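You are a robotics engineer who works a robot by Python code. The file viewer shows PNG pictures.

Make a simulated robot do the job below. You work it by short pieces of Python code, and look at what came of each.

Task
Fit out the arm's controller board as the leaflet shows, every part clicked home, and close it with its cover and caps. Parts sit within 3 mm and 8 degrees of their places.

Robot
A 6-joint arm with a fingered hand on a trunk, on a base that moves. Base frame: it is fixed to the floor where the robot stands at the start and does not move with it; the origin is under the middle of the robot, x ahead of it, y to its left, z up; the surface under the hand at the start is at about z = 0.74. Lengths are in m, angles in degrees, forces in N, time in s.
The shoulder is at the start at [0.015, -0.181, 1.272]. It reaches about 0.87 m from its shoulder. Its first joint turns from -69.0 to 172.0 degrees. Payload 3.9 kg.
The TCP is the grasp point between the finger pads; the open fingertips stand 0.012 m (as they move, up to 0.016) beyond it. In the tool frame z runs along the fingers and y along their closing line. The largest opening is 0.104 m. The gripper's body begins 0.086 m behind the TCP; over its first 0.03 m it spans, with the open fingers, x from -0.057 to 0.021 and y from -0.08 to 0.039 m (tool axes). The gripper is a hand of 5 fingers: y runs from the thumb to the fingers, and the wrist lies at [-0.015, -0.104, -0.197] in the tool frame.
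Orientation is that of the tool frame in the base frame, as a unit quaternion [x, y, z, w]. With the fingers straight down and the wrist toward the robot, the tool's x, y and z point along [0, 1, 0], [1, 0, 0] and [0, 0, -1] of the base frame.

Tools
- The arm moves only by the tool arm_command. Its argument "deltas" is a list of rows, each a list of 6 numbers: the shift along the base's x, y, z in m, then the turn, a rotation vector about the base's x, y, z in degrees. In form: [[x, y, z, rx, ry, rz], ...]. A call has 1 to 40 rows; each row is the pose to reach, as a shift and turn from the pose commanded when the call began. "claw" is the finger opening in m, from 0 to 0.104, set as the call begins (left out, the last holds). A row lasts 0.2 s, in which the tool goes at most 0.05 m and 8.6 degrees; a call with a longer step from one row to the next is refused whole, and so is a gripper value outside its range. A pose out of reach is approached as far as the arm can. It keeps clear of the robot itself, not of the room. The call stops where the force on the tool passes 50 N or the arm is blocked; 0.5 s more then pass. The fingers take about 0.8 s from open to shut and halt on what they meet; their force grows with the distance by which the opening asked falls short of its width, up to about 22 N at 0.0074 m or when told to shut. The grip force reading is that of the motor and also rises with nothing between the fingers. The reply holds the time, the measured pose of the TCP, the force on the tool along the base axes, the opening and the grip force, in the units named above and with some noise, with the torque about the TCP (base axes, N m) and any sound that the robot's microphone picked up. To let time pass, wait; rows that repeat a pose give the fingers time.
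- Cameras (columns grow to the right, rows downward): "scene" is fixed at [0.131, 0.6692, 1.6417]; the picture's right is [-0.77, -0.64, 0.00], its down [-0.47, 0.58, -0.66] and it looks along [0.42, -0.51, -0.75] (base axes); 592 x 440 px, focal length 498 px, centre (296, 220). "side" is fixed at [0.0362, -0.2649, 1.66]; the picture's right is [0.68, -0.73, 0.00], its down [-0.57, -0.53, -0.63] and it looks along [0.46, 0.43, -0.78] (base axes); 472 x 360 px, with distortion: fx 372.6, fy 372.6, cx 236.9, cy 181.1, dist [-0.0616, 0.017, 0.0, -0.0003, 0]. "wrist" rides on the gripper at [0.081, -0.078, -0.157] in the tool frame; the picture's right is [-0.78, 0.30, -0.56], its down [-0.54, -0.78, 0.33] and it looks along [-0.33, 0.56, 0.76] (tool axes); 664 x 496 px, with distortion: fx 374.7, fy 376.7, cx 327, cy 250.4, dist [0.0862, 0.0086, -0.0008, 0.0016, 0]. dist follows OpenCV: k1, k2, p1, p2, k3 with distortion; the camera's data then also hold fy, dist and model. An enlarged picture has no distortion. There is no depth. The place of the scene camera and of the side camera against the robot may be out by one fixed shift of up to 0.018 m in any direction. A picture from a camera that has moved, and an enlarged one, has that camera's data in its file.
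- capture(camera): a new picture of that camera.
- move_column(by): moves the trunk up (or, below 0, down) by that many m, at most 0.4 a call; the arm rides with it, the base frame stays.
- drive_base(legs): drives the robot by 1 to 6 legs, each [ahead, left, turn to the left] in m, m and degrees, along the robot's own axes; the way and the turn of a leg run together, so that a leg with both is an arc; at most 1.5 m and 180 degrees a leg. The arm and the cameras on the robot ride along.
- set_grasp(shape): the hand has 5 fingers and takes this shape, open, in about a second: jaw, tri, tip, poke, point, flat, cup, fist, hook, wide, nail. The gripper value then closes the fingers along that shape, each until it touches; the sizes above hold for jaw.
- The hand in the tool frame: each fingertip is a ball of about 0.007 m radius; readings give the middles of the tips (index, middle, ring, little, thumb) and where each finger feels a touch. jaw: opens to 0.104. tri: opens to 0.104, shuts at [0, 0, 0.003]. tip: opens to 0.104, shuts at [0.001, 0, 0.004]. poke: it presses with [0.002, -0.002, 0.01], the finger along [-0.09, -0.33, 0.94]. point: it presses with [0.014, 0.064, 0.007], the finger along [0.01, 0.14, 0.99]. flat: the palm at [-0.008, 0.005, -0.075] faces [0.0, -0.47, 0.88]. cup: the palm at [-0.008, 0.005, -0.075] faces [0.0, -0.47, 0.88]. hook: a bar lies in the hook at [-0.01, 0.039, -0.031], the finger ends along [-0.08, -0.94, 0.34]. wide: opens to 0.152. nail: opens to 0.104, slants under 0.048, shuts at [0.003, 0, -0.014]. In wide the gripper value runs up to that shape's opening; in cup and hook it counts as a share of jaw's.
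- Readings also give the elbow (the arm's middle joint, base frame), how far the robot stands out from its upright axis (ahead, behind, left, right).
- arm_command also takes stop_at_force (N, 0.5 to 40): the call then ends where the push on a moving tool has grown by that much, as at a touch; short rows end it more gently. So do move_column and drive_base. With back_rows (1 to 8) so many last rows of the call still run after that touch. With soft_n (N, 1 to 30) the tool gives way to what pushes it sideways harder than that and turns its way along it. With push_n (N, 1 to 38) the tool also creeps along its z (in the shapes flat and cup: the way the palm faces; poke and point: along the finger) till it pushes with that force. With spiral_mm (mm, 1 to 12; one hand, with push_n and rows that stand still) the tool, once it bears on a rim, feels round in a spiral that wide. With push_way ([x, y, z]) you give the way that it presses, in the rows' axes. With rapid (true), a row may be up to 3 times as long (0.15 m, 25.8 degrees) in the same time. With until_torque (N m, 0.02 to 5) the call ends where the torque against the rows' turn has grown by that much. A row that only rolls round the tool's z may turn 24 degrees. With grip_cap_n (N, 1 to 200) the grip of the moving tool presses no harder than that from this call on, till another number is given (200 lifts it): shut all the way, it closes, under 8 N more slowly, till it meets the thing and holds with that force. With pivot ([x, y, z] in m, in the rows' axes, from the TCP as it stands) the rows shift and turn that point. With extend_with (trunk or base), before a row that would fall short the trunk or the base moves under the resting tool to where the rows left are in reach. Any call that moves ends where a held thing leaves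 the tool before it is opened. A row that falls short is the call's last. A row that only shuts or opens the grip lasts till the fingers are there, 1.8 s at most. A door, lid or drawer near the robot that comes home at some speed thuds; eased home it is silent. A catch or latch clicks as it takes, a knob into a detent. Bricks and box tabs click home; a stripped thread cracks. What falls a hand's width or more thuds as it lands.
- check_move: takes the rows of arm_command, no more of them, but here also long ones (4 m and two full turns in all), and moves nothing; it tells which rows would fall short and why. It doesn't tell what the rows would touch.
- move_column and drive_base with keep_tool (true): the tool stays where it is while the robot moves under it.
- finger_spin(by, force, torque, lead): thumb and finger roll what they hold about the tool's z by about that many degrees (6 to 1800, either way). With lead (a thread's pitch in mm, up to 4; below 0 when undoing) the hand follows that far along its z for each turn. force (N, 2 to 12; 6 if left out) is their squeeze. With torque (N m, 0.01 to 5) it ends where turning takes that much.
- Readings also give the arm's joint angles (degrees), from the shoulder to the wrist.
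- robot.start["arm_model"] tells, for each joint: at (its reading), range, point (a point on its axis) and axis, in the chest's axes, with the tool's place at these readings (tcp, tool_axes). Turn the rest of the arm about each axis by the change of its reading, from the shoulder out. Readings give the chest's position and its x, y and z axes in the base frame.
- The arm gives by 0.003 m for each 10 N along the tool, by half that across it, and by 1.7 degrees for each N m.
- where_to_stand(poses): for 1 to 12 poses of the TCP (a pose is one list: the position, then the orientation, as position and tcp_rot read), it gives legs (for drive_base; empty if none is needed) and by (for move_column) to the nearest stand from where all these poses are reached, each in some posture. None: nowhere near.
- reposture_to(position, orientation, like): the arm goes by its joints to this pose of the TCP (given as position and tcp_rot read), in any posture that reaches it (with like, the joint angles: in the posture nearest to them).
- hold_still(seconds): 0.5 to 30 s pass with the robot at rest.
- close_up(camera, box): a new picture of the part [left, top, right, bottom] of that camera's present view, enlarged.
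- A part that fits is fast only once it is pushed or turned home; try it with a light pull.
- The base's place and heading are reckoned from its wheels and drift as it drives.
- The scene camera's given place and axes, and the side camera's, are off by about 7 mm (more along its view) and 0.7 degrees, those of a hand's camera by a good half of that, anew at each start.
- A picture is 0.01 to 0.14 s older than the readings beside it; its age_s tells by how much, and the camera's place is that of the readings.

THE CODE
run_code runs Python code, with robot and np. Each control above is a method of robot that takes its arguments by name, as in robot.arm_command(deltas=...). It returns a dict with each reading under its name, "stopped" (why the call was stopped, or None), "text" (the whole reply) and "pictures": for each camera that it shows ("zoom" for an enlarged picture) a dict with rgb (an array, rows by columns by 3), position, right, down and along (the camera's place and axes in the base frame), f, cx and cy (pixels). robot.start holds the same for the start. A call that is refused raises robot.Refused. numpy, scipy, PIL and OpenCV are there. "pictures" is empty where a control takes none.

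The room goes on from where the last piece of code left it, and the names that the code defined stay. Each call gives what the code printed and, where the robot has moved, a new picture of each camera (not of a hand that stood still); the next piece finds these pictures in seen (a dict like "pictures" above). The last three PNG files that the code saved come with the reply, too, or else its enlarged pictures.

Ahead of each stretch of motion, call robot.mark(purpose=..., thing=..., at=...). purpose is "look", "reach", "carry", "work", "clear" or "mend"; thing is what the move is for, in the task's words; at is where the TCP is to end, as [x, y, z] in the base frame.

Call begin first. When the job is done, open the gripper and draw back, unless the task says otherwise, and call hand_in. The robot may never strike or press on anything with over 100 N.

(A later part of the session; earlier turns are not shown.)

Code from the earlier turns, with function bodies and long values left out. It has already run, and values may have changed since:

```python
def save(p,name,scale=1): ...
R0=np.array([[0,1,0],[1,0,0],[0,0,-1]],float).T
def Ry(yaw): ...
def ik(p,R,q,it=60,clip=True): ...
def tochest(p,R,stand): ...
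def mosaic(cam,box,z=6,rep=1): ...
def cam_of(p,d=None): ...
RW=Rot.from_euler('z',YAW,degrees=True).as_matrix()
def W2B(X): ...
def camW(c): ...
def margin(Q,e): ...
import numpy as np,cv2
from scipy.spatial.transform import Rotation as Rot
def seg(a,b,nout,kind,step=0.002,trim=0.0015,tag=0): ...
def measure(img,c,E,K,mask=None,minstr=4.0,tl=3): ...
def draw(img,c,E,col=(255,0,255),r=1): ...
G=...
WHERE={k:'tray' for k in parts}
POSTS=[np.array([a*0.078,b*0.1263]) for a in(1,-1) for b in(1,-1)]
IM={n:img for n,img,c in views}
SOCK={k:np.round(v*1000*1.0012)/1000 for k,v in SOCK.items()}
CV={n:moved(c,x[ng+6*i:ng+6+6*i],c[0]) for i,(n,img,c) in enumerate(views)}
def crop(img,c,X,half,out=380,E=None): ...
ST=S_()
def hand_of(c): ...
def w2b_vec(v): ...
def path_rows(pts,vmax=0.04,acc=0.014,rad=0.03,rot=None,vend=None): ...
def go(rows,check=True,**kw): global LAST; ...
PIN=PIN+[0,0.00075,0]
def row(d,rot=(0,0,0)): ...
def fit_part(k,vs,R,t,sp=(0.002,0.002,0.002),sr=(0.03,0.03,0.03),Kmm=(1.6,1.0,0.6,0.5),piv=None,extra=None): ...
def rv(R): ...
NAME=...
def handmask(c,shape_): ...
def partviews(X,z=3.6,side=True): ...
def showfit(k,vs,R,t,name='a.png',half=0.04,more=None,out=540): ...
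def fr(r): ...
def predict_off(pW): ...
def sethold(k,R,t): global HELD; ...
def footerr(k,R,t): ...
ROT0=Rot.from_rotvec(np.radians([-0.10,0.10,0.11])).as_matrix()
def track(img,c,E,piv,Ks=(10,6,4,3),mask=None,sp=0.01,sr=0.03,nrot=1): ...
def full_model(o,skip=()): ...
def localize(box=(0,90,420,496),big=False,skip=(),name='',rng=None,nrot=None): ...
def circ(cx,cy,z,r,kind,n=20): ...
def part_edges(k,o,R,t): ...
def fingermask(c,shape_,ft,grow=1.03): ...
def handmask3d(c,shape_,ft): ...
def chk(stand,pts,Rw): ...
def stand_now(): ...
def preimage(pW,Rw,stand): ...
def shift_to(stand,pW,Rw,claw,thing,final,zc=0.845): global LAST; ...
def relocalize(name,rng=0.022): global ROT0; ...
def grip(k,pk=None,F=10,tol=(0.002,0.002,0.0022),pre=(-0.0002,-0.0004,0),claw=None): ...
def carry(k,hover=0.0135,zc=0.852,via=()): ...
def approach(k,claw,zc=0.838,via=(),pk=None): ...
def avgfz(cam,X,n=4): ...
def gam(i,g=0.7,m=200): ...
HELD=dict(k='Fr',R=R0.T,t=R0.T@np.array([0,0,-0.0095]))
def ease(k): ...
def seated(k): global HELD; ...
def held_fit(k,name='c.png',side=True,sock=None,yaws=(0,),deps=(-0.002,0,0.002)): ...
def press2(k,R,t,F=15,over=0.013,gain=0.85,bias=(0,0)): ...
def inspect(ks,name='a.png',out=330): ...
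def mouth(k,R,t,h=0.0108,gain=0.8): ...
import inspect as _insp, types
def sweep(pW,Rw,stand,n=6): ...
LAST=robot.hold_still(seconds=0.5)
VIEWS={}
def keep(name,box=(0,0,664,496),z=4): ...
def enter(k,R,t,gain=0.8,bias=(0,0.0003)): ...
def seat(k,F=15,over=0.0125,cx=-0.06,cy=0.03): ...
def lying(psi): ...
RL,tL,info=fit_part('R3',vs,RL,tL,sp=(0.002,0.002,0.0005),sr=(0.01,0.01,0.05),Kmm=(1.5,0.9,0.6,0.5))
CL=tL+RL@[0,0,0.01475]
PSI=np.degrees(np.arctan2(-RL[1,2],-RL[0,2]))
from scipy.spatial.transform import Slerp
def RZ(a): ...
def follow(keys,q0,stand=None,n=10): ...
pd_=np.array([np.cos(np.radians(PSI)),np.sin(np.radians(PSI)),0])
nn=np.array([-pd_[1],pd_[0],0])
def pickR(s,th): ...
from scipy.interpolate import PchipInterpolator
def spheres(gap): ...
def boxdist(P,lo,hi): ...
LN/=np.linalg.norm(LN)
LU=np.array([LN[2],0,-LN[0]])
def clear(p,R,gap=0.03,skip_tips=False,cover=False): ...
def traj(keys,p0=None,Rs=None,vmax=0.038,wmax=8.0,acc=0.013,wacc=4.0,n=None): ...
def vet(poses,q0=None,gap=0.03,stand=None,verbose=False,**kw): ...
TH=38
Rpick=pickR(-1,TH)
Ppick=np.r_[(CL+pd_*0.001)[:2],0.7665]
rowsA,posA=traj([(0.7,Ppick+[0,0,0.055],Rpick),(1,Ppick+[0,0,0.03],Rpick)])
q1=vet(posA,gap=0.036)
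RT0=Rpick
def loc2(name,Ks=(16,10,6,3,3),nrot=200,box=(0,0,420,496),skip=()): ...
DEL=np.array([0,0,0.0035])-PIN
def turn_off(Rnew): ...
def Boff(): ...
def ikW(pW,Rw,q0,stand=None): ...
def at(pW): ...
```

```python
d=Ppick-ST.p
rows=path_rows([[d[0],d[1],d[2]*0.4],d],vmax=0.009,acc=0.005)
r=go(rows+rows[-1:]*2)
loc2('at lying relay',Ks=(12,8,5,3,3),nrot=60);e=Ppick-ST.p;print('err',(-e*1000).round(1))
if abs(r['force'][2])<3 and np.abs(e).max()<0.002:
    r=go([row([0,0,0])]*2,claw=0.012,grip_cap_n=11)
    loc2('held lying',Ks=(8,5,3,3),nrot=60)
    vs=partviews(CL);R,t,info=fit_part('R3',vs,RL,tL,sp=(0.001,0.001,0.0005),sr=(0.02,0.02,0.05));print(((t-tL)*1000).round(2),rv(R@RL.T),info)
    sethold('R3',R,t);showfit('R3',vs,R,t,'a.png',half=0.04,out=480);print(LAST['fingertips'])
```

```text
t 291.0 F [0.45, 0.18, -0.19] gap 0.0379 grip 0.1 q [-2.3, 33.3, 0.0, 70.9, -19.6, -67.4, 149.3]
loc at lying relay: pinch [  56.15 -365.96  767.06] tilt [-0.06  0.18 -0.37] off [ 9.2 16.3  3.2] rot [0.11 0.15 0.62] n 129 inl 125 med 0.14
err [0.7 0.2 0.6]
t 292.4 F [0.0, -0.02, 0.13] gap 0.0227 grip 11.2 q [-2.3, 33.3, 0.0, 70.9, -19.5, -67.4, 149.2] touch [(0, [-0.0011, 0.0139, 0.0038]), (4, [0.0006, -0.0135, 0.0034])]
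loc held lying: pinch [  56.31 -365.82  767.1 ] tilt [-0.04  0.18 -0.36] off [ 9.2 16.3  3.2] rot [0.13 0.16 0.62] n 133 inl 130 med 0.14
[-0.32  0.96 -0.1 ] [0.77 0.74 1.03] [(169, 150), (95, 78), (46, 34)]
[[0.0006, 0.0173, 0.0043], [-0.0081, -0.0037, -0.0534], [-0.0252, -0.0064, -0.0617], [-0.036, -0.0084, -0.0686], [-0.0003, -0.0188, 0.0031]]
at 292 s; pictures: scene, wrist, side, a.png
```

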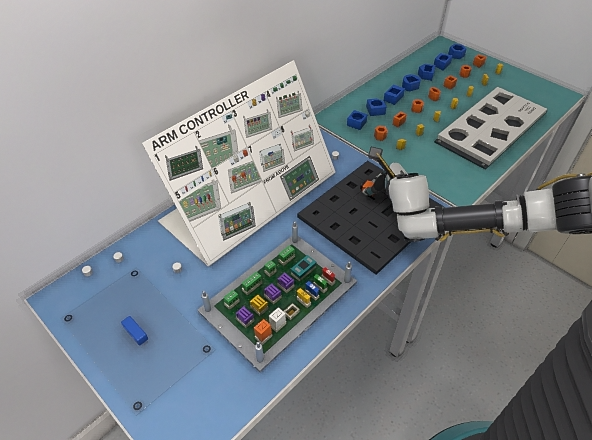

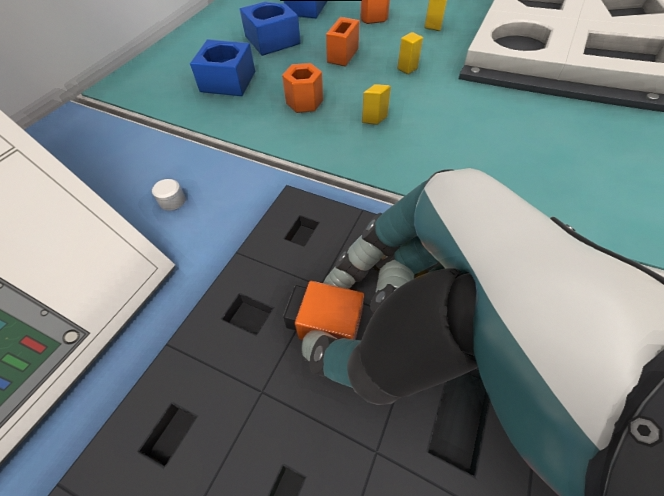

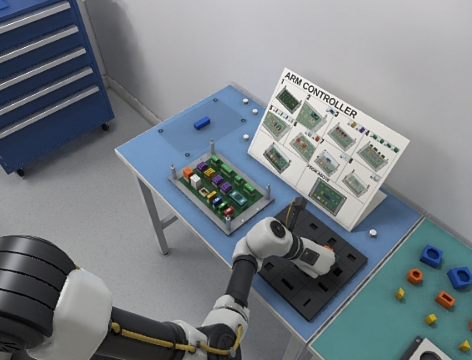

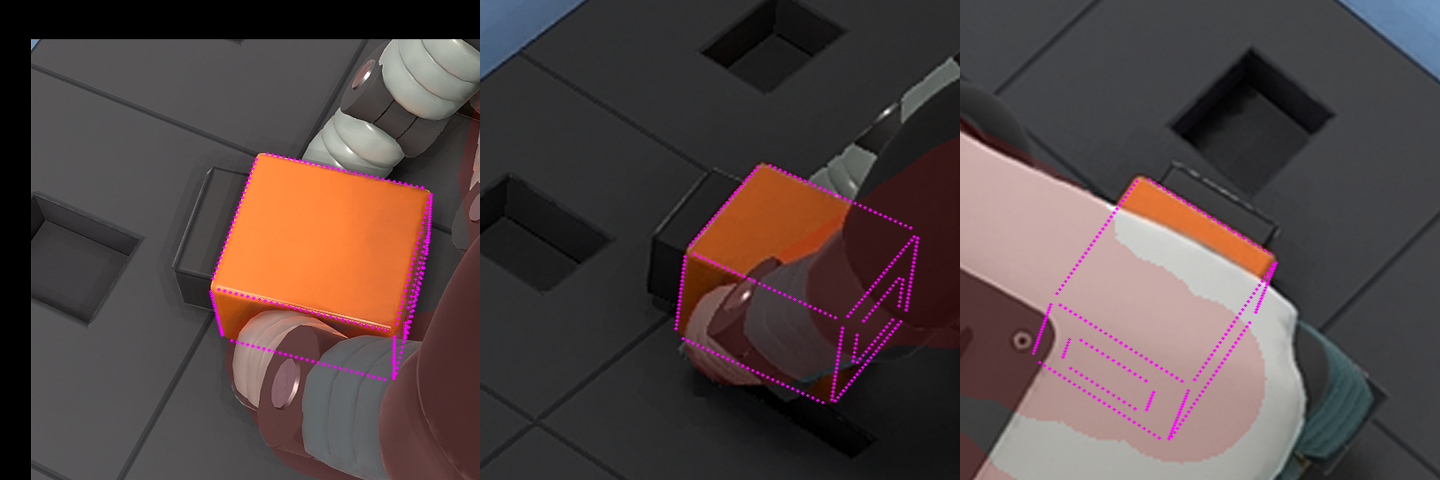

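```python
_traj=traj
A35=np.array([0,0,0.0035])
def traj(keys,p0=None,Rs=None,**kw):
    p0=ST.p if p0 is None else p0;Rs=ST.R if Rs is None else Rs
    _,poses=_traj(keys,p0,Rs,**kw)
    return [row((p-R@A35)-(p0-Rs@A35),np.degrees(Rot.from_matrix(R@Rs.T).as_rotvec())) for p,R in poses],poses
def upright(R):
    z=R[:,2];a=np.cross(z,[0,0,1.]);n=np.linalg.norm(a);return Rot.from_rotvec(a/max(n,1e-12)*np.arctan2(n,z[2])).as_matrix()
Rq=RZ(130)@Rot.from_rotvec(nn*np.pi/2).as_matrix()@ST.R;Rq=upright(Rq@HELD['R'])@Rq
SP=np.array([0.010,-0.319]);Pp=np.r_[SP,G['zt']+0.008]-Rq@HELD['t'];print(Pp)
p0=ST.p
rowsB,posB=traj([(0.12,p0+[0,0,0.02],ST.R),(0.5,np.r_[(Pp+p0)[:2]/2,0.812],Slerp([0,1],Rot.from_matrix([ST.R,Rq]))(0.5).as_matrix()),(0.94,Pp+[0,0,0.018],Rq),(1,Pp+[0,0,0.010],Rq)],wmax=7.5,vmax=0.025,acc=0.006)
vet(posB,gap=0.025,skip_tips=True)
robot.mark(purpose='mend',thing=NAME['R3'],at=at(Pp))
r=go(rowsB+rowsB[-1:]*2)
turn_off(Rq);RT0=Rq
loc2('stood over',Ks=(20,14,8,5,3,3),nrot=60,box=(0,0,664,496))
R_,t_=ST.R@HELD['R'],ST.p+ST.R@HELD['t'];vs=partviews(t_+[0,0,0.012])
R,t,info=fit_part('R3',vs,R_,t_,sp=(0.002,0.002,0.002),sr=(0.05,0.05,0.05),Kmm=(3,2,1.3,0.9,0.6,0.5));print((t*1000).round(1),((t-t_)*1000).round(2),rv(R@R_.T),'axis',R[:,2].round(3),info)
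showfit('R3',vs,R,t,'b.png',half=0.04,out=480);save(draw(ST.img,ST.c,ST.E),'a.png',0.5)
```

```text
[ 0.0089 -0.3173  0.7758]
25 rows; margin 18 max dq 8 end q [-20.  37.   0.  85. -37. -34.  30.] least clearance (19, 'tray', 13)
t 297.9 F [0.01, 0.1, -0.39] gap 0.0223 grip 11.2 q [-20.0, 37.0, 0.0, 86.3, -35.4, -34.8, 27.8] touch [(0, [0.0013, 0.0129, 0.0041]), (4, [0.0, -0.0129, 0.0032])]
loc stood over: pinch [   9.18 -317.14  786.24] tilt [ 0.14 -0.07  0.2 ] off [ 2.8  5.9 -1.2] rot [ 0.03 -0.31  0.54] n 435 inl 431 med 0.15
[   9.7 -318.3  773.3] [-0.59  0.46 -0.19] [ 0.96  0.87 -0.3 ] axis [ 0.014 -0.019  1.   ] [(169, 124), (13, 7), (210, 184)]
at 298 s; pictures: scene, wrist, side, b.png, a.png
```

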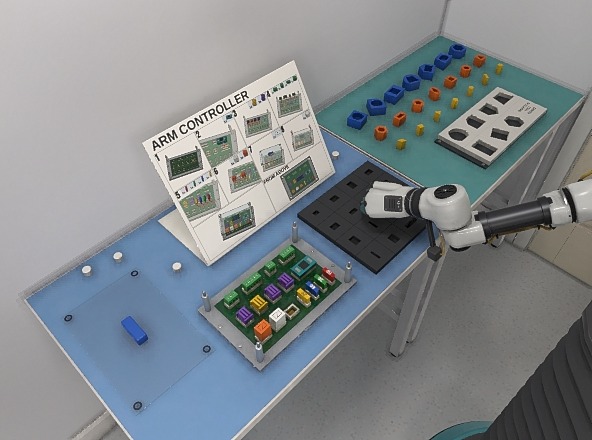

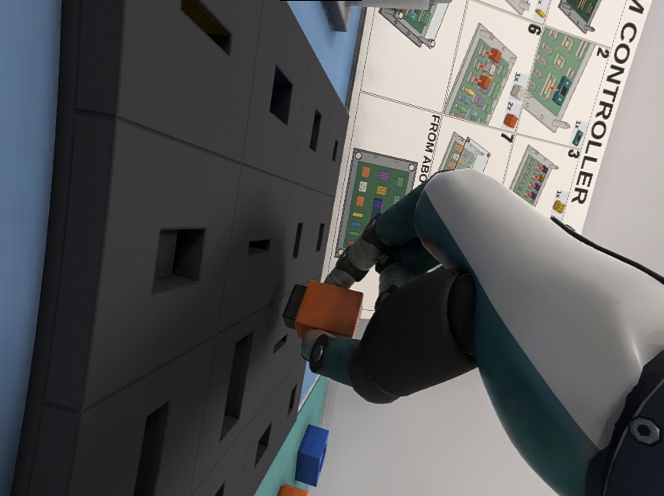

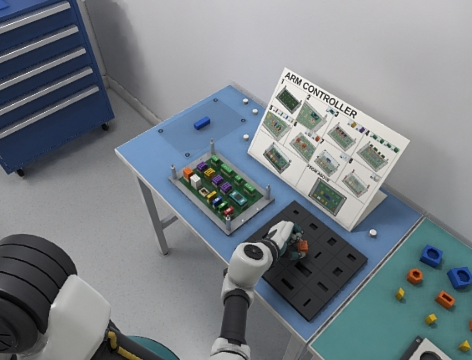

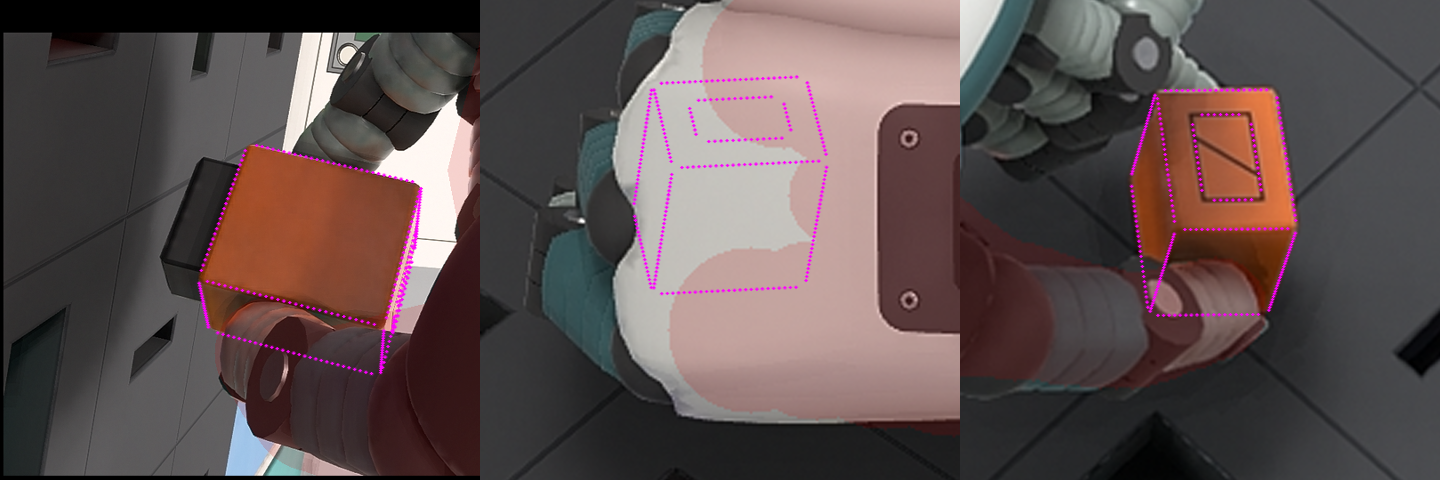

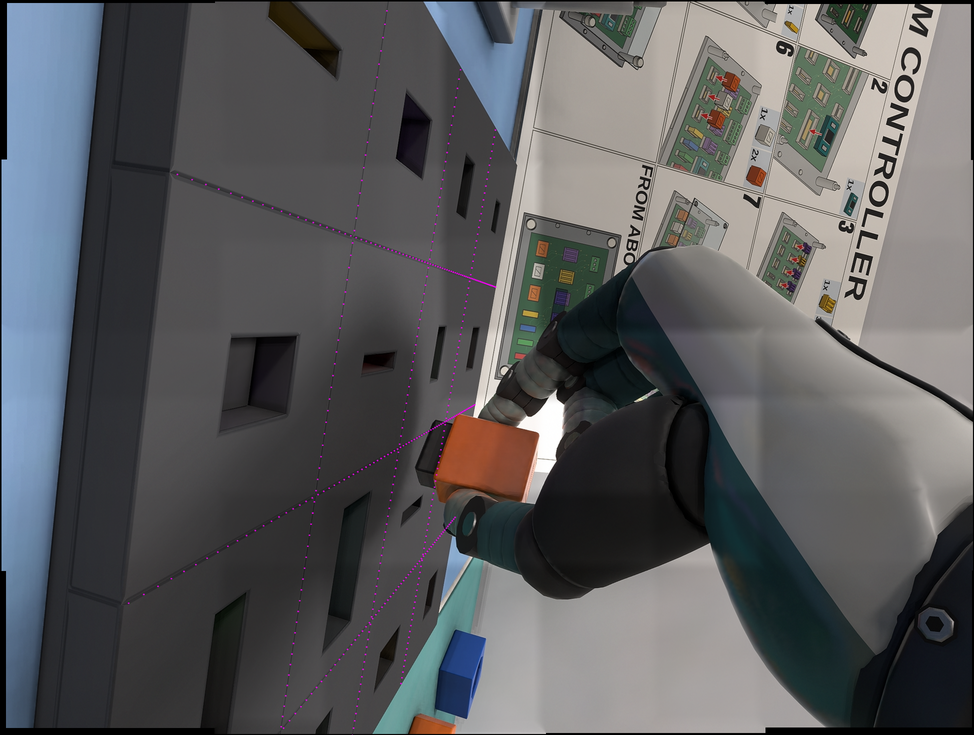

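```python
sethold('R3',R,t)
rot=np.degrees(Rot.from_matrix(upright(R)).as_rotvec())*0.7
zs=[0.002,0.005,0.0072,0.0086,0.0096,0.0104,0.0112,0.012,0.0128,0.0128]
r=go([row([0,0,-z],rot) for z in zs],stop_at_force=2.0)
loc2('stood',Ks=(10,6,4,3),nrot=60,box=(0,0,420,496))
R_,t_=ST.R@HELD['R'],ST.p+ST.R@HELD['t'];vs=partviews(t_+[0,0,0.012]);vs=[vs[0],vs[2]]
R,t,info=fit_part('R3',vs,R_,t_,sp=(0.001,0.001,0.001),sr=(0.03,0.03,0.03),Kmm=(2,1.3,0.9,0.6,0.5));print((t*1000).round(1),((t-t_)*1000).round(2),rv(R@R_.T),'axis',R[:,2].round(3),info)
showfit('R3',vs,R,t,'b.png',half=0.04,out=480)
```

```text
t 300.2 F [-0.4, 0.5, -0.2] gap 0.0222 grip 11.0 q [-19.0, 35.4, 0.0, 83.8, -38.5, -33.7, 28.4] STOP stopped in row 9: the force on the tool changed by as much as was aske touch [(0, [0.0007, 0.013, 0.0043]), (4, [0.0004, -0.0134, 0.0029])]
loc stood: pinch [   8.02 -317.63  776.02] tilt [-0.81 -0.35  0.19] off [ 3.2  5.2 -1. ] rot [-0.02 -0.27  0.48] n 384 inl 376 med 0.12
[   8.6 -319.1  763.2] [ 0.   -0.05  0.08] [-0.34  0.06  0.2 ] axis [0.01  0.003 1.   ] [(169, 115), (210, 186)]
at 300 s; pictures: scene, wrist, side, b.png
```

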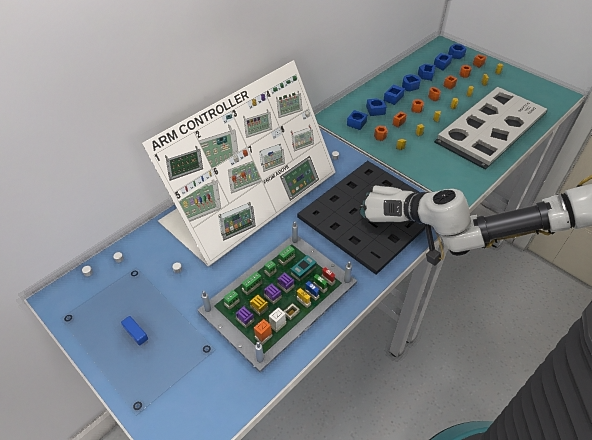

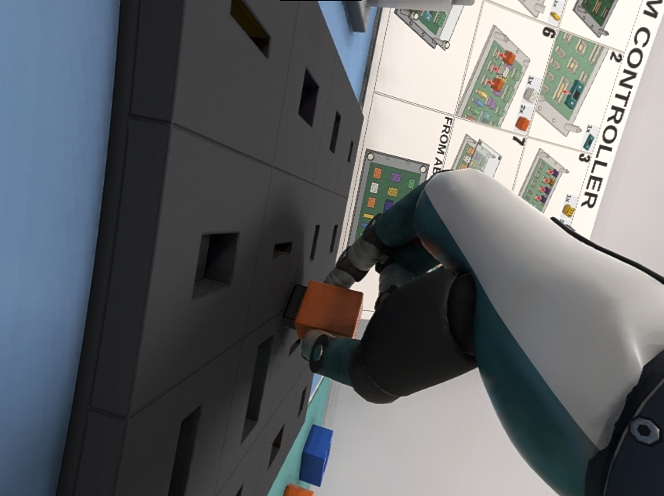

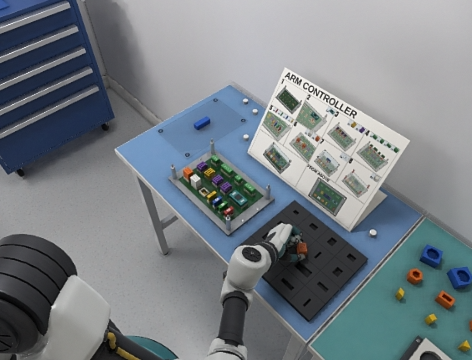

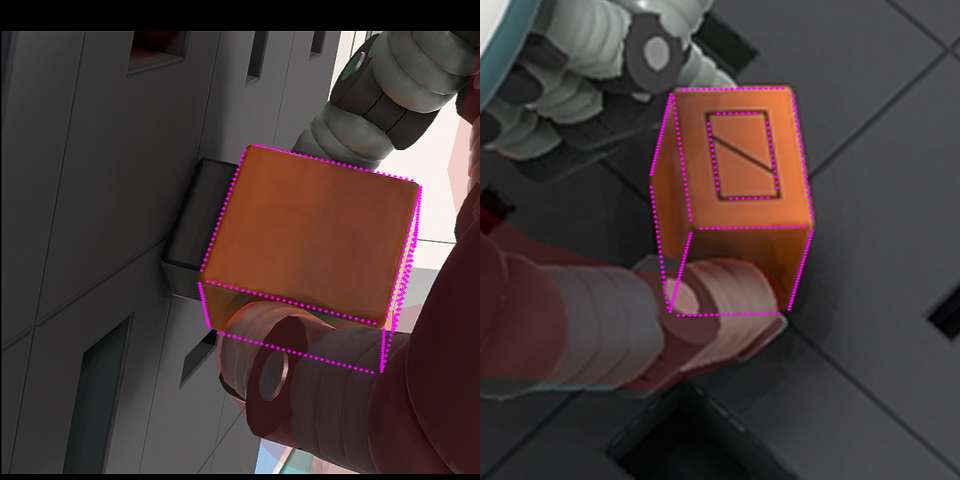

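```python
yw=(np.degrees(np.arctan2(R[1,0],R[0,0]))+90)%180-90;print('relay yaw',yw)
RS,tS=RZ(yw),t.copy();Rg=Ry(yw);Pg=tS+[0,0,0.0112]
p0=ST.p
rowsC,posC=traj([(0.3,p0+[0,0,0.034],ST.R),(0.92,Pg+[0,0,0.043],Rg),(1,Pg+[0,0,0.034],Rg)],vmax=0.025,acc=0.007)
vet(posC,gap=0.036,skip_tips=True);print([round(p[2]*1000) for p,_ in posC]);print([round(np.linalg.norm(r_[3:])) for r_ in rowsC])
robot.mark(purpose='mend',thing=NAME['R3'],at=at(Pg))
r=go([row([0,0,0])]*3+rowsC+rowsC[-1:]*2,claw=0.035)
turn_off(Rg);RT0=Rg
loc2('regrip hover',Ks=(20,14,8,5,3,3),nrot=100)
vs=partviews(tS+[0,0,0.012])
R,t,info=fit_part('R3',vs,RS,tS,sp=(0.002,0.002,0.0005),sr=(0.01,0.01,0.06),Kmm=(3,2,1.3,0.9,0.6,0.5));print((t*1000).round(1),((t-tS)*1000).round(2),rv(R),info)
showfit('R3',vs,R,t,'b.png',half=0.04,out=480);save(draw(ST.img,ST.c,ST.E),'a.png',0.5)
```

```text
relay yaw -41.35912063728628
18 rows; margin 21 max dq 6 end q [ -4.  41.   0.  90.   4. -83.  89.] least clearance (27, 'tray', 6)
[780, 791, 809, 812, 813, 814, 814, 815, 815, 816, 816, 816, 817, 817, 817, 817, 813, 808]
[0, 0, 0, 7, 15, 23, 31, 39, 46, 54, 62, 70, 78, 86, 93, 99, 101, 101]
t 305.5 F [0.27, 0.48, -0.07] gap 0.0356 grip 0.2 q [-2.7, 40.4, 0.0, 89.8, 3.2, -84.0, 88.7]
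loc regrip hover: pinch [   8.87 -318.3   808.27] tilt [0.09 0.17 0.14] off [ 4.1 16.1  1.7] rot [0.03 0.09 0.54] n 353 inl 345 med 0.08
[   9.1 -319.   763.5] [0.55 0.08 0.24] [ -0.41  -0.24 -41.37] [(208, 146), (178, 136), (221, 195)]
at 306 s; pictures: scene, wrist, side, b.png, a.png
```

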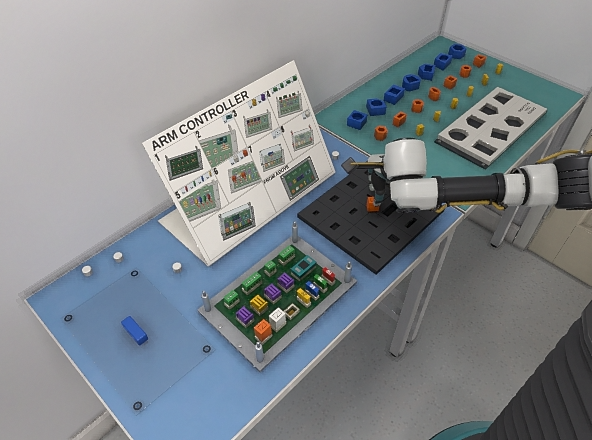

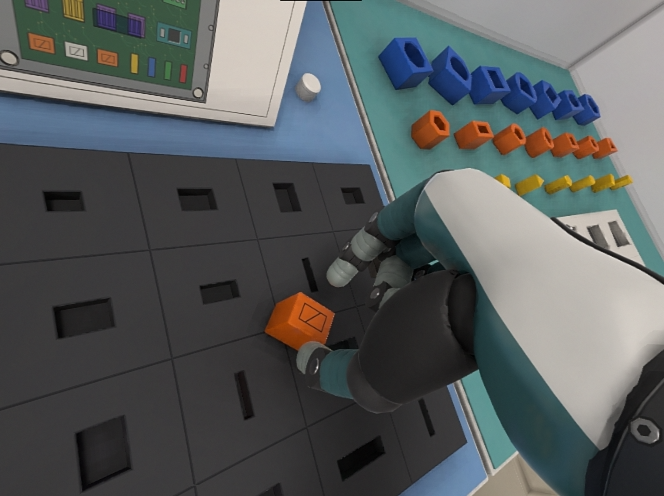

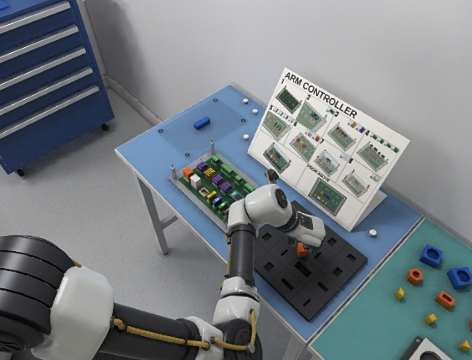

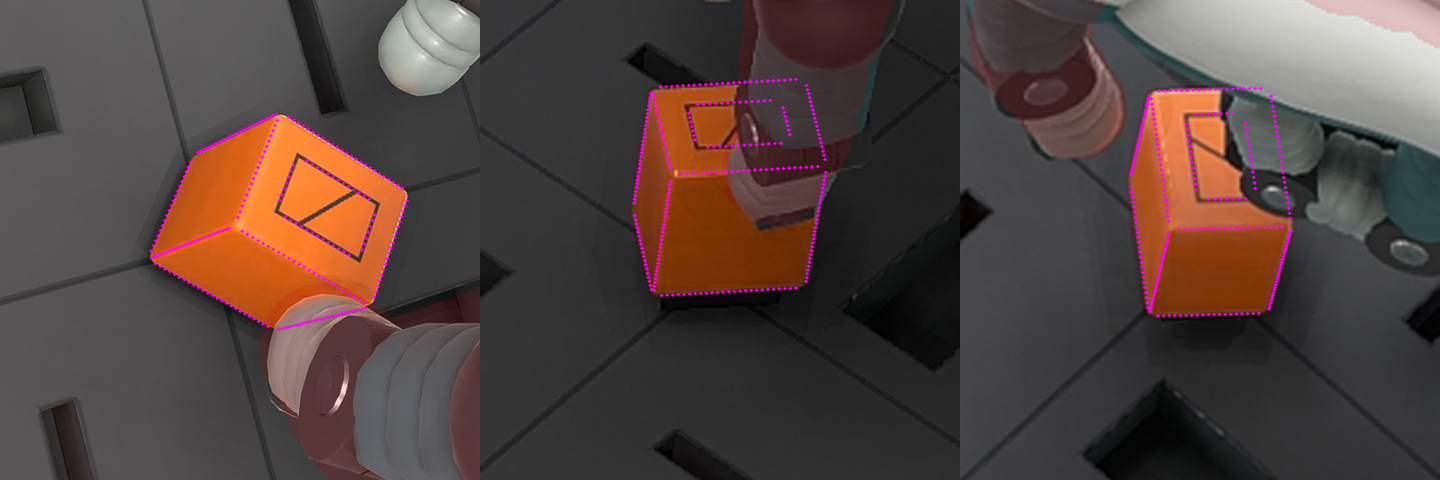

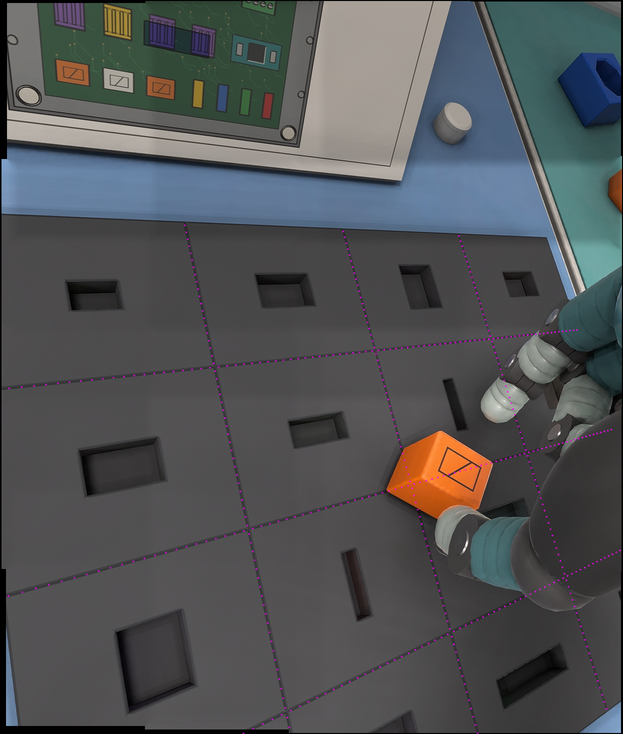

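```python
RS,tS=R.copy(),t.copy();Pg=tS+[0,0,0.0112]+Rg[:,0]*0.0005
d=Pg-ST.p
rows=path_rows([[d[0],d[1],d[2]*0.35],d],vmax=0.009,acc=0.005)
r=go(rows+rows[-1:]*2)
loc2('regrip down',Ks=(10,6,3,3),nrot=100);e=ST.R.T@(ST.p-Pg);print('err tool',(e*1000).round(1))
if abs(r['force'][2])<3 and abs(e[0])<0.0013 and np.abs(e).max()<0.002:
    r=go([row([0,0,0])]*2,claw=0.008,grip_cap_n=11)
    loc2('regripped',Ks=(8,5,3,3),nrot=100)
    vs=partviews(tS+[0,0,0.012]);R,t,info=fit_part('R3',vs,RS,tS,sp=(0.001,0.001,0.0005),sr=(0.03,0.03,0.05));print(((t-tS)*1000).round(2),rv(R@RS.T),info)
    sethold('R3',R,t);showfit('R3',vs,R,t,'a.png',half=0.04,out=480);print(LAST['fingertips'],HELD['t'])
```

```text
t 307.2 F [-0.15, 0.25, -0.09] gap 0.0356 grip 0.0 q [-1.0, 36.5, 0.0, 83.2, -0.6, -78.8, 87.7]
loc regrip down: pinch [   9.88 -318.83  775.04] tilt [0.05 0.2  0.19] off [ 3.6 16.   2.1] rot [-0.03  0.18  0.52] n 287 inl 282 med 0.04
err tool [ 0.1  0.4 -0.4]
t 308.7 F [-0.04, -0.01, 0.31] gap 0.0145 grip 10.9 q [-1.0, 36.5, 0.0, 83.3, -0.6, -78.8, 87.7] touch [(0, [0.0002, 0.008, 0.0039]), (4, [0.0004, -0.011, 0.0031])]
loc regripped: pinch [   9.87 -318.9   775.14] tilt [0.03 0.19 0.18] off [ 3.6 16.1  2.1] rot [-0.03  0.19  0.52] n 298 inl 289 med 0.05
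[-1.45  1.36  0.35] [1.09 1.16 2.03] [(190, 136), (124, 89), (100, 66)]
[[0.0012, 0.0132, 0.0038], [-0.0076, -0.0042, -0.0553], [-0.0242, -0.0068, -0.0613], [-0.0353, -0.0076, -0.0662], [0.0007, -0.0177, 0.0026]] [-0.0005 -0.0024  0.0113]
at 309 s; pictures: scene, wrist, side, a.png
```

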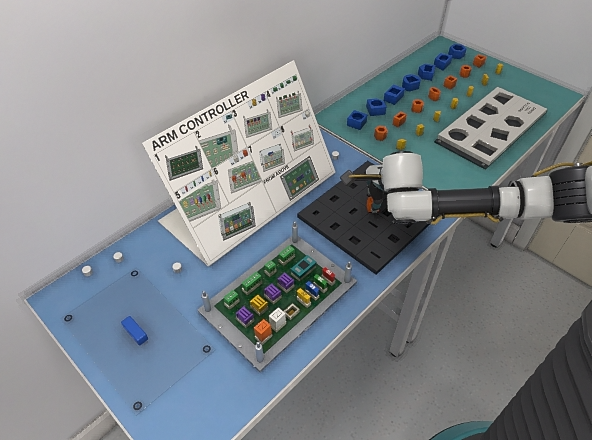

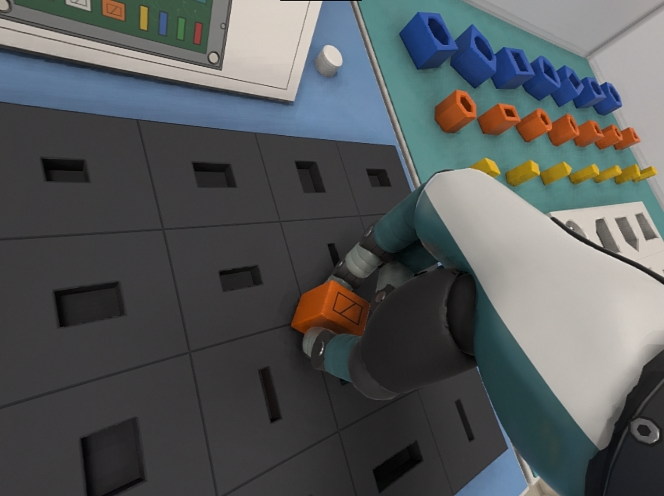

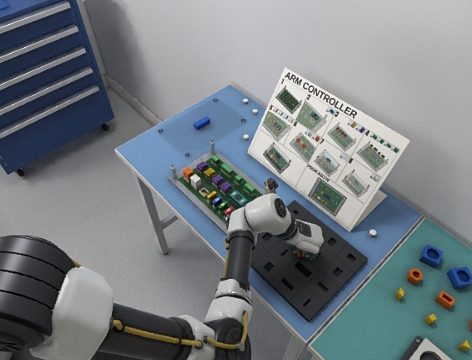

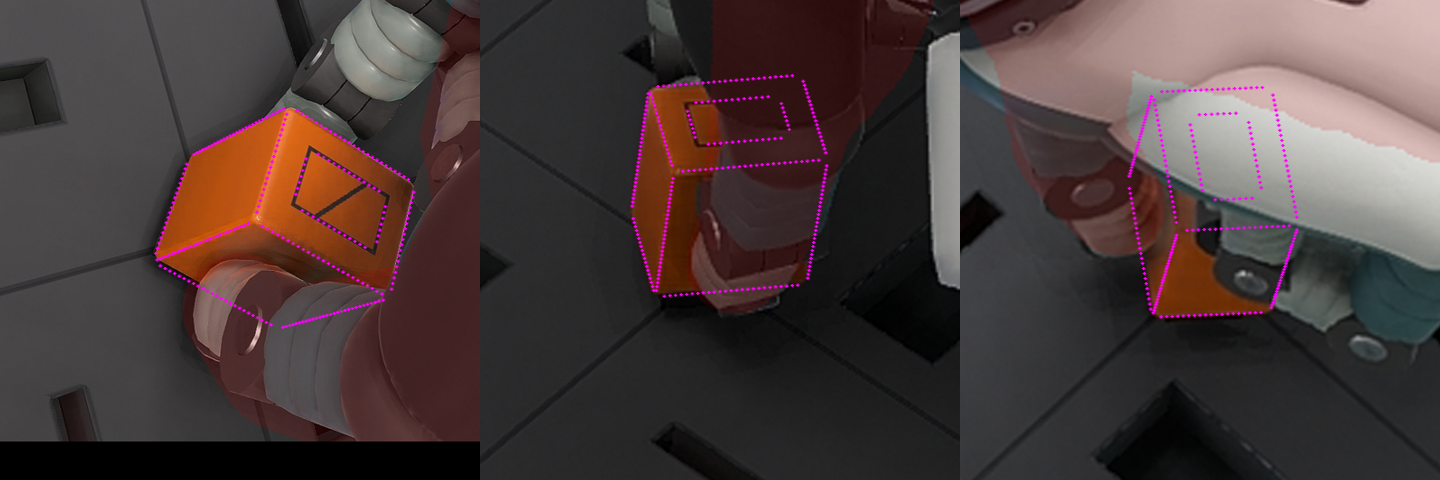

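```python
Rh=HELD['R'].T;tgt=np.r_[SOCK['R3'],G['zr']+0.0135]-Rh@HELD['t'];p0=ST.p;Rs=ST.R
sl=Slerp([0,1],Rot.from_matrix([Rs,Rh]))
def arc_keys(p0,tgt,zc,Rs,Rh,rad=0.035,r0=0.1,r1=0.85,via=()):
    pts=[[p0[0],p0[1],zc]]+[list(v) if len(v)==3 else [v[0],v[1],zc] for v in via]+[[tgt[0],tgt[1],zc],tgt]
    X=np.array(path_rows([np.array(q)-p0 for q in pts],vmax=0.004,acc=1,rad=rad))[:,:3]@RW
    sl=Slerp([0,1],Rot.from_matrix([Rs,Rh]));U=np.arange(1,len(X)+1)/len(X);w=np.clip((U-r0)/(r1-r0),0,1);w=0.5*w+0.5*w*w*(3-2*w)
    return [(u,p0+x,sl(v).as_matrix()) for u,x,v in zip(U,X,w)]
rows,poses=traj(arc_keys(p0,tgt,0.84,Rs,Rh),vmax=0.032,acc=0.009)
print(poses[-1][0],tgt);vet(poses,gap=0.02,skip_tips=True,verbose=True)
print([(p*1000).round().astype(int).tolist() for p,_ in poses])
```

```text
[-0.0433  0.0151  0.7876] [-0.0478  0.0144  0.7876]
17 rows; margin 12 max dq 5 end q [ 21.  -1.   0.  72. -30. -67.  52.] least clearance (7, 'parts', 6)
[27, 29, 26, 23, 22, 22, 23, 24, 26, 28, 25, 21, 17, 13, 12, 12, 12] [(37, 'tray', 1), (51, 'tray', 1), (74, 'tray', 1), (95, 'tray', 1), (96, 'tray', 1), (96, 'tray', 6), (73, 'posts', 6), (52, 'posts', 6), (41, 'posts', 6), (41, 'posts', 6), (54, 'posts', 6), (58, 'parts', 6), (58, 'parts', 6), (47, 'parts', 6), (25, 'parts', 6), (12, 'parts', 6), (7, 'parts', 6)]
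[[10, -319, 780], [10, -319, 795], [10, -318, 817], [6, -297, 838], [1, -266, 840], [-3, -235, 840], [-8, -204, 840], [-13, -174, 840], [-18, -143, 840], [-23, -112, 840], [-28, -81, 840], [-33, -50, 840], [-38, -19, 840], [-42, 9, 829], [-43, 15, 807], [-43, 15, 793], [-43, 15, 788]]
at 309 s; pictures: none, as the robot has not moved
```

```python
def arc_keys(p0,tgt,zc,Rs,Rh,rad=0.035,r0=0.1,r1=0.85,via=()):
    pts=[[p0[0],p0[1],zc]]+[list(v) if len(v)==3 else [v[0],v[1],zc] for v in via]+[[tgt[0],tgt[1],zc],tgt]
    M=np.array([w2b_vec(e) for e in np.eye(3)]).T
    X=np.array(path_rows([np.array(q)-p0 for q in pts],vmax=0.004,acc=1,rad=rad))[:,:3]@M
    sl=Slerp([0,1],Rot.from_matrix([Rs,Rh]));U=np.arange(1,len(X)+1)/len(X);w=np.clip((U-r0)/(r1-r0),0,1);w=0.5*w+0.5*w*w*(3-2*w)
    return [(u,p0+x,sl(v).as_matrix()) for u,x,v in zip(U,X,w)]
rows,poses=traj(arc_keys(p0,tgt,0.84,Rs,Rh),vmax=0.032,acc=0.009)
print(poses[-1][0],tgt);assert np.linalg.norm(poses[-1][0]-tgt)<0.0005
robot.mark(purpose='carry',thing=NAME['R3'],at=at(tgt-[0,0,0.0135]))
r=go(rows+rows[-1:]*3)
if not r['stopped']:
    predict_off(tgt);turn_off(Rh);RT0=R0;WHERE['R3']='hand'
    localize(name='R3 over',big=True)
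    R,t=held_fit('R3','b.png',yaws=(-3,0,3));print('   foot',(footerr('R3',R,t)*1000).round(2))
```

```text
[-0.0478  0.0144  0.7876] [-0.0478  0.0144  0.7876]
t 312.8 F [0.15, -0.45, -0.45] gap 0.0146 grip 10.9 q [21.1, -1.3, 0.0, 73.0, -30.3, -67.2, 52.0] touch [(0, [0.0002, 0.008, 0.0045]), (4, [-0.0001, -0.012, 0.0027])]
loc R3 over: pinch [-48.05  14.4  786.37] tilt [ 0.07 -1.32 -2.07] off [-4.1 12.9 -0.1] rot [-0.38 -0.    0.4 ] n 900 inl 757 med 0.39
slip in hand [-0.26  0.35 -0.04] [0.8  0.68 0.05] [(187, 142), (81, 69), (187, 146)] | to socket [-0.5   0.39 12.25] rot [ 0.73  0.43 -0.19]
   foot [-0.56  0.48]
at 313 s; pictures: scene, wrist, side, b.png
```

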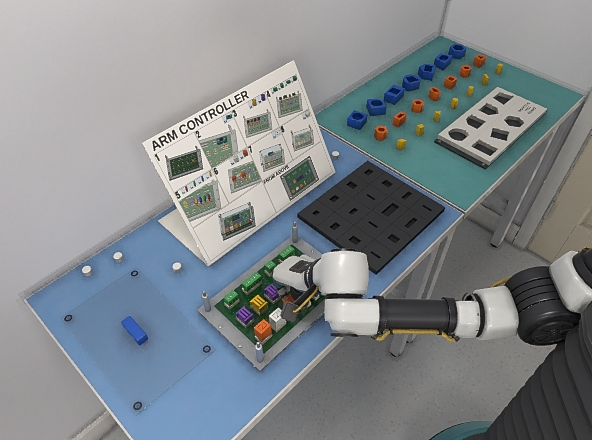

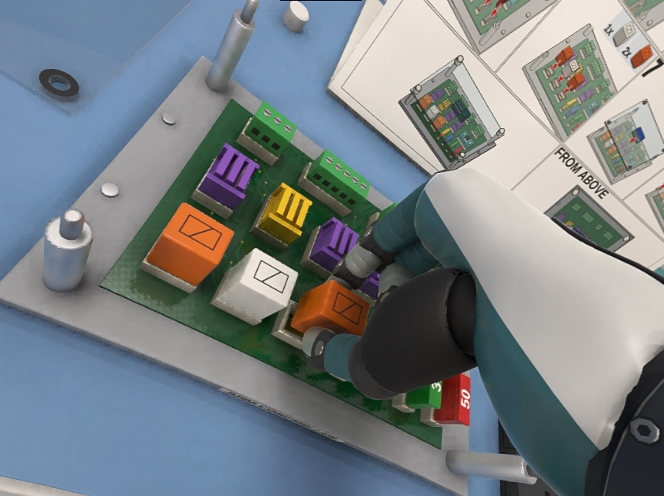

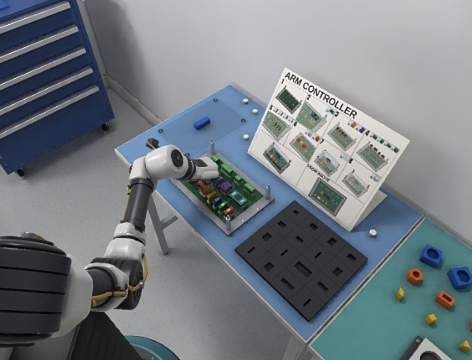

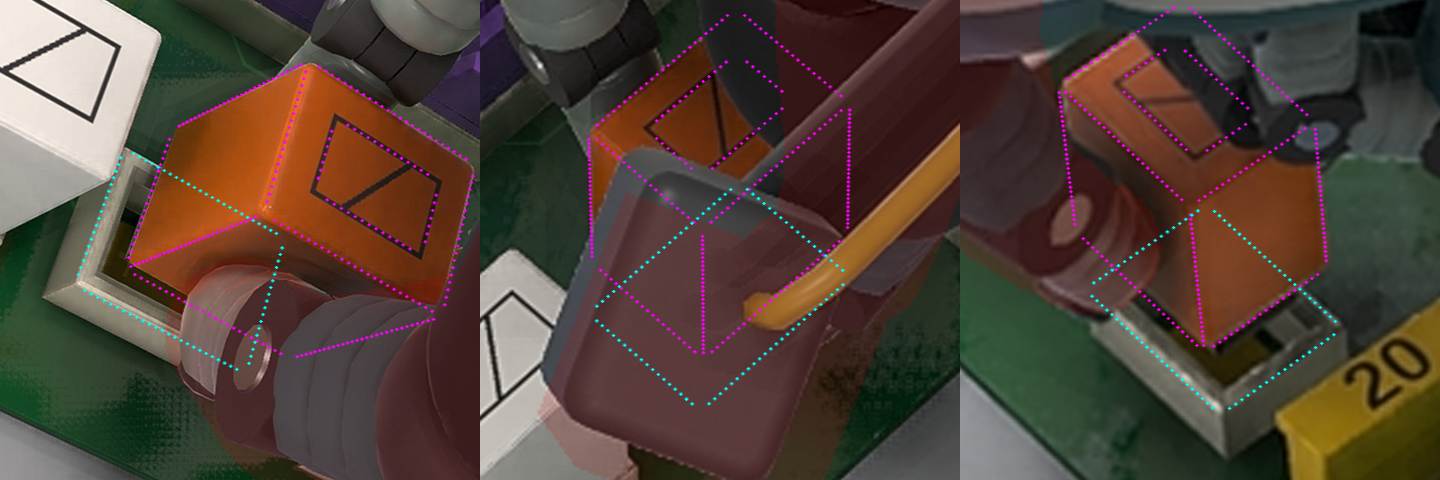

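```python
R,t=enter('R3',R,t,bias=(0,0.0001))
e=rv(R);h=t[2]-G['zr']
if np.abs(e[:2]).max()<2.5 and h<0.0073 and np.abs(footerr('R3',R,t)).max()<0.0009:
    sethold('R3',R,t);ok=seat('R3',cy=0.0);print(ok)
```

```text
t 314.4 F [-1.4, 0.7, 5.2] gap 0.0148 grip 10.8 q [21.3, -1.1, 0.0, 71.2, -30.5, -65.8, 52.9] touch [(0, [0.0006, 0.0084, 0.004]), (4, [-0.0003, -0.0124, 0.0033])]
loc R3 entered: pinch [-47.07  14.78 779.8 ] tilt [ 0.13 -1.43 -2.06] off [-3.3 12.3  0.7] rot [-0.3  -0.04  0.48] n 880 inl 732 med 0.40
slip in hand [-0.64 -0.54  0.74] [-2.35  0.63  0.48] [(190, 155), (82, 69), (179, 138)] | to socket [-0.15  0.24  6.41] rot [-1.56  0.94  0.29]
t 316.4 F [-4.1, -1.0, 16.1] gap 0.0153 grip 14.3 q [21.5, -1.0, 0.0, 69.2, -30.8, -64.1, 53.9] HEARD snap touch [(0, [0.0009, 0.0084, 0.0034]), (4, [0.0003, -0.012, 0.0025])]
t 317.1 F [-2.9, -0.8, 3.5] gap 0.0149 grip 15.1 q [21.5, -1.0, 0.0, 70.0, -30.5, -65.2, 53.2] touch [(0, [0.0015, 0.0062, 0.0028]), (4, [0.0017, -0.0132, 0.0032])]
loc R3 eased: pinch [-46.7   14.11 773.37] tilt [-0.11 -1.12 -2.05] off [-4.  12.8  0.5] rot [-0.36 -0.05  0.43] n 870 inl 709 med 0.43
slip in hand [-0.37  0.24 -0.16] [ 0.38  1.41 -0.59] [(180, 154), (80, 72), (170, 117)] | to socket [-0.37  0.24  0.34] rot [ 0.38  1.41 -0.59]
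   FLUSH
True
at 317 s; pictures: scene, wrist, side, b.png, c.png
```

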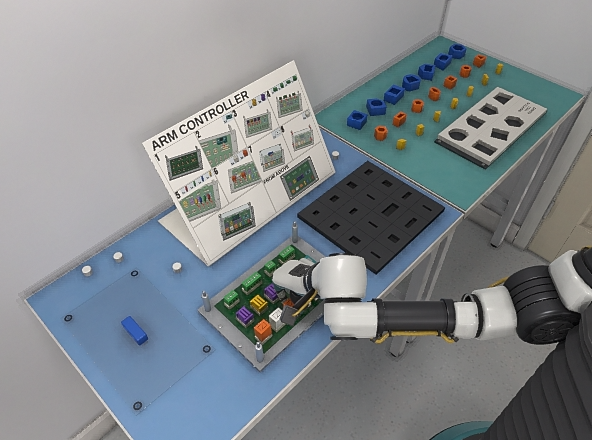

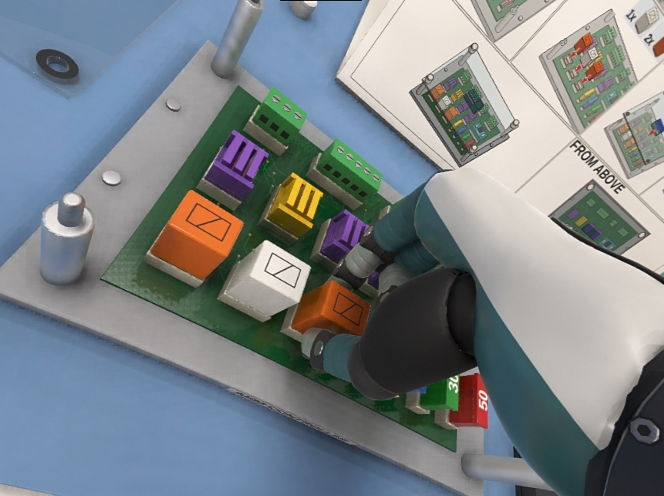

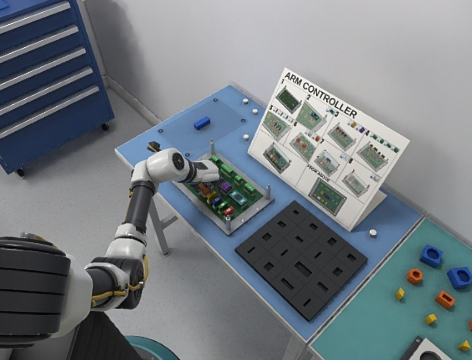

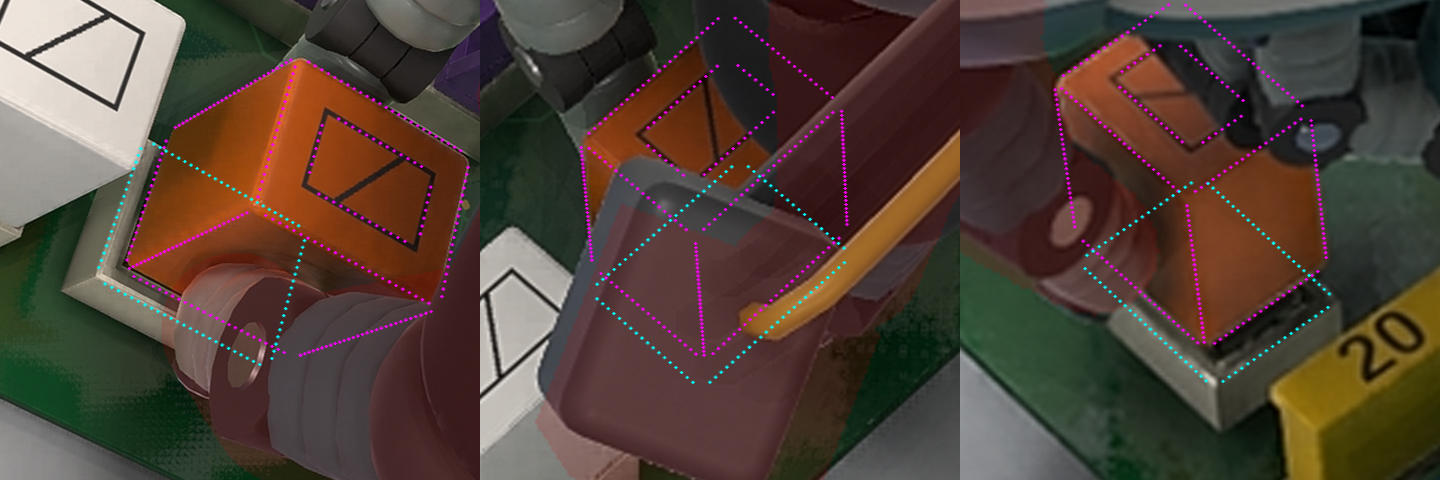

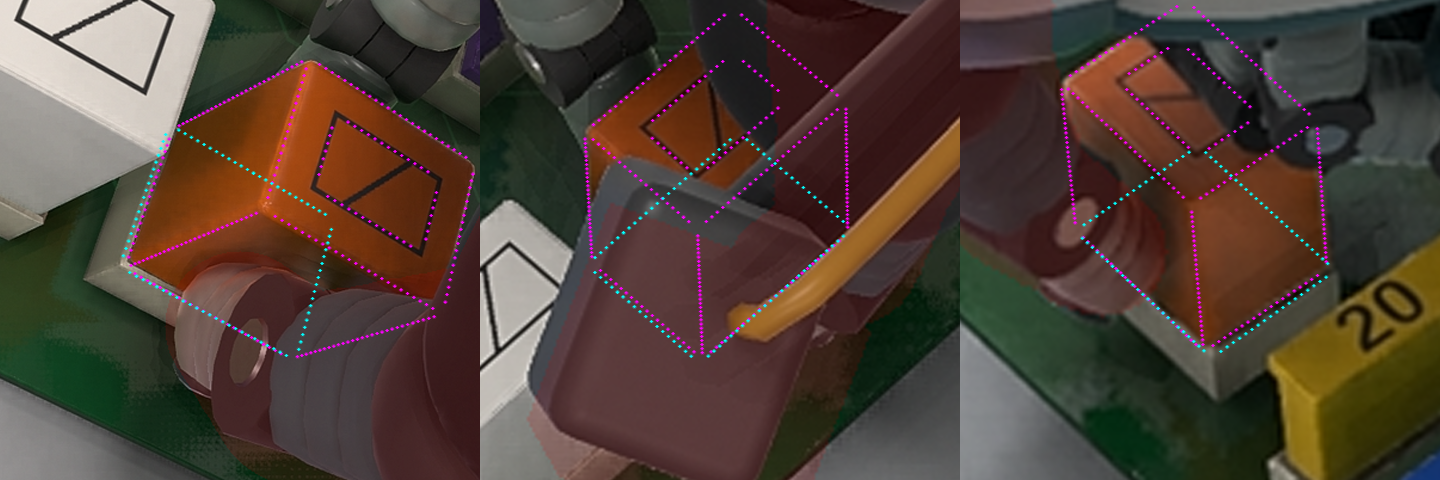

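```python
keep('R3 eased',(0,0,560,496),z=5)
print({k:v[0].shape for k,v in VIEWS.items()},list(CV.keys()),{k:np.shape(v) for k,v in IM.items()})
def tile(ims,n):
    h,w=ims[0].shape[:2]
    ims=ims+[np.zeros_like(ims[0])]*(-len(ims)%n)
    return np.vstack([np.hstack(ims[i:i+n]) for i in range(0,len(ims),n)])
ims=[]
PV={}
for j,p in enumerate(POSTS):
    X=np.r_[p,0.808]
    for cam in('scene','side'):
        i,c=avgfz(cam,X,5);PV[cam,j]=(i,c);ims.append(crop(gam(i,0.9,235),c,X,0.018,340)[0])
save(tile(ims,4),'a.png')
ims=[]
for n in('R1 over','R2 eased','R3 eased'):
    for j in(0,2):
        i,c=VIEWS[n];ims.append(crop(i,c,np.r_[POSTS[j],0.808],0.018,420)[0])
save(tile(ims,3),'b.png')
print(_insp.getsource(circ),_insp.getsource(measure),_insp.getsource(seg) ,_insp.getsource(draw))
```

```text
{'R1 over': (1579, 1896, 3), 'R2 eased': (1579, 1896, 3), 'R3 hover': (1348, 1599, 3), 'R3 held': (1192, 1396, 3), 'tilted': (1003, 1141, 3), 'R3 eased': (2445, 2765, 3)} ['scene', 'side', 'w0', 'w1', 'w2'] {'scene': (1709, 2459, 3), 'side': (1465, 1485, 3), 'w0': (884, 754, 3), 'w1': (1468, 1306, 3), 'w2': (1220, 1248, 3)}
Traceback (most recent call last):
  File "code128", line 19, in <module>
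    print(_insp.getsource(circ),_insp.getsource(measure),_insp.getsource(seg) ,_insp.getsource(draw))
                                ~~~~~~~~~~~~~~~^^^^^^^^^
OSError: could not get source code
at 317 s; pictures: a.png, b.png
```

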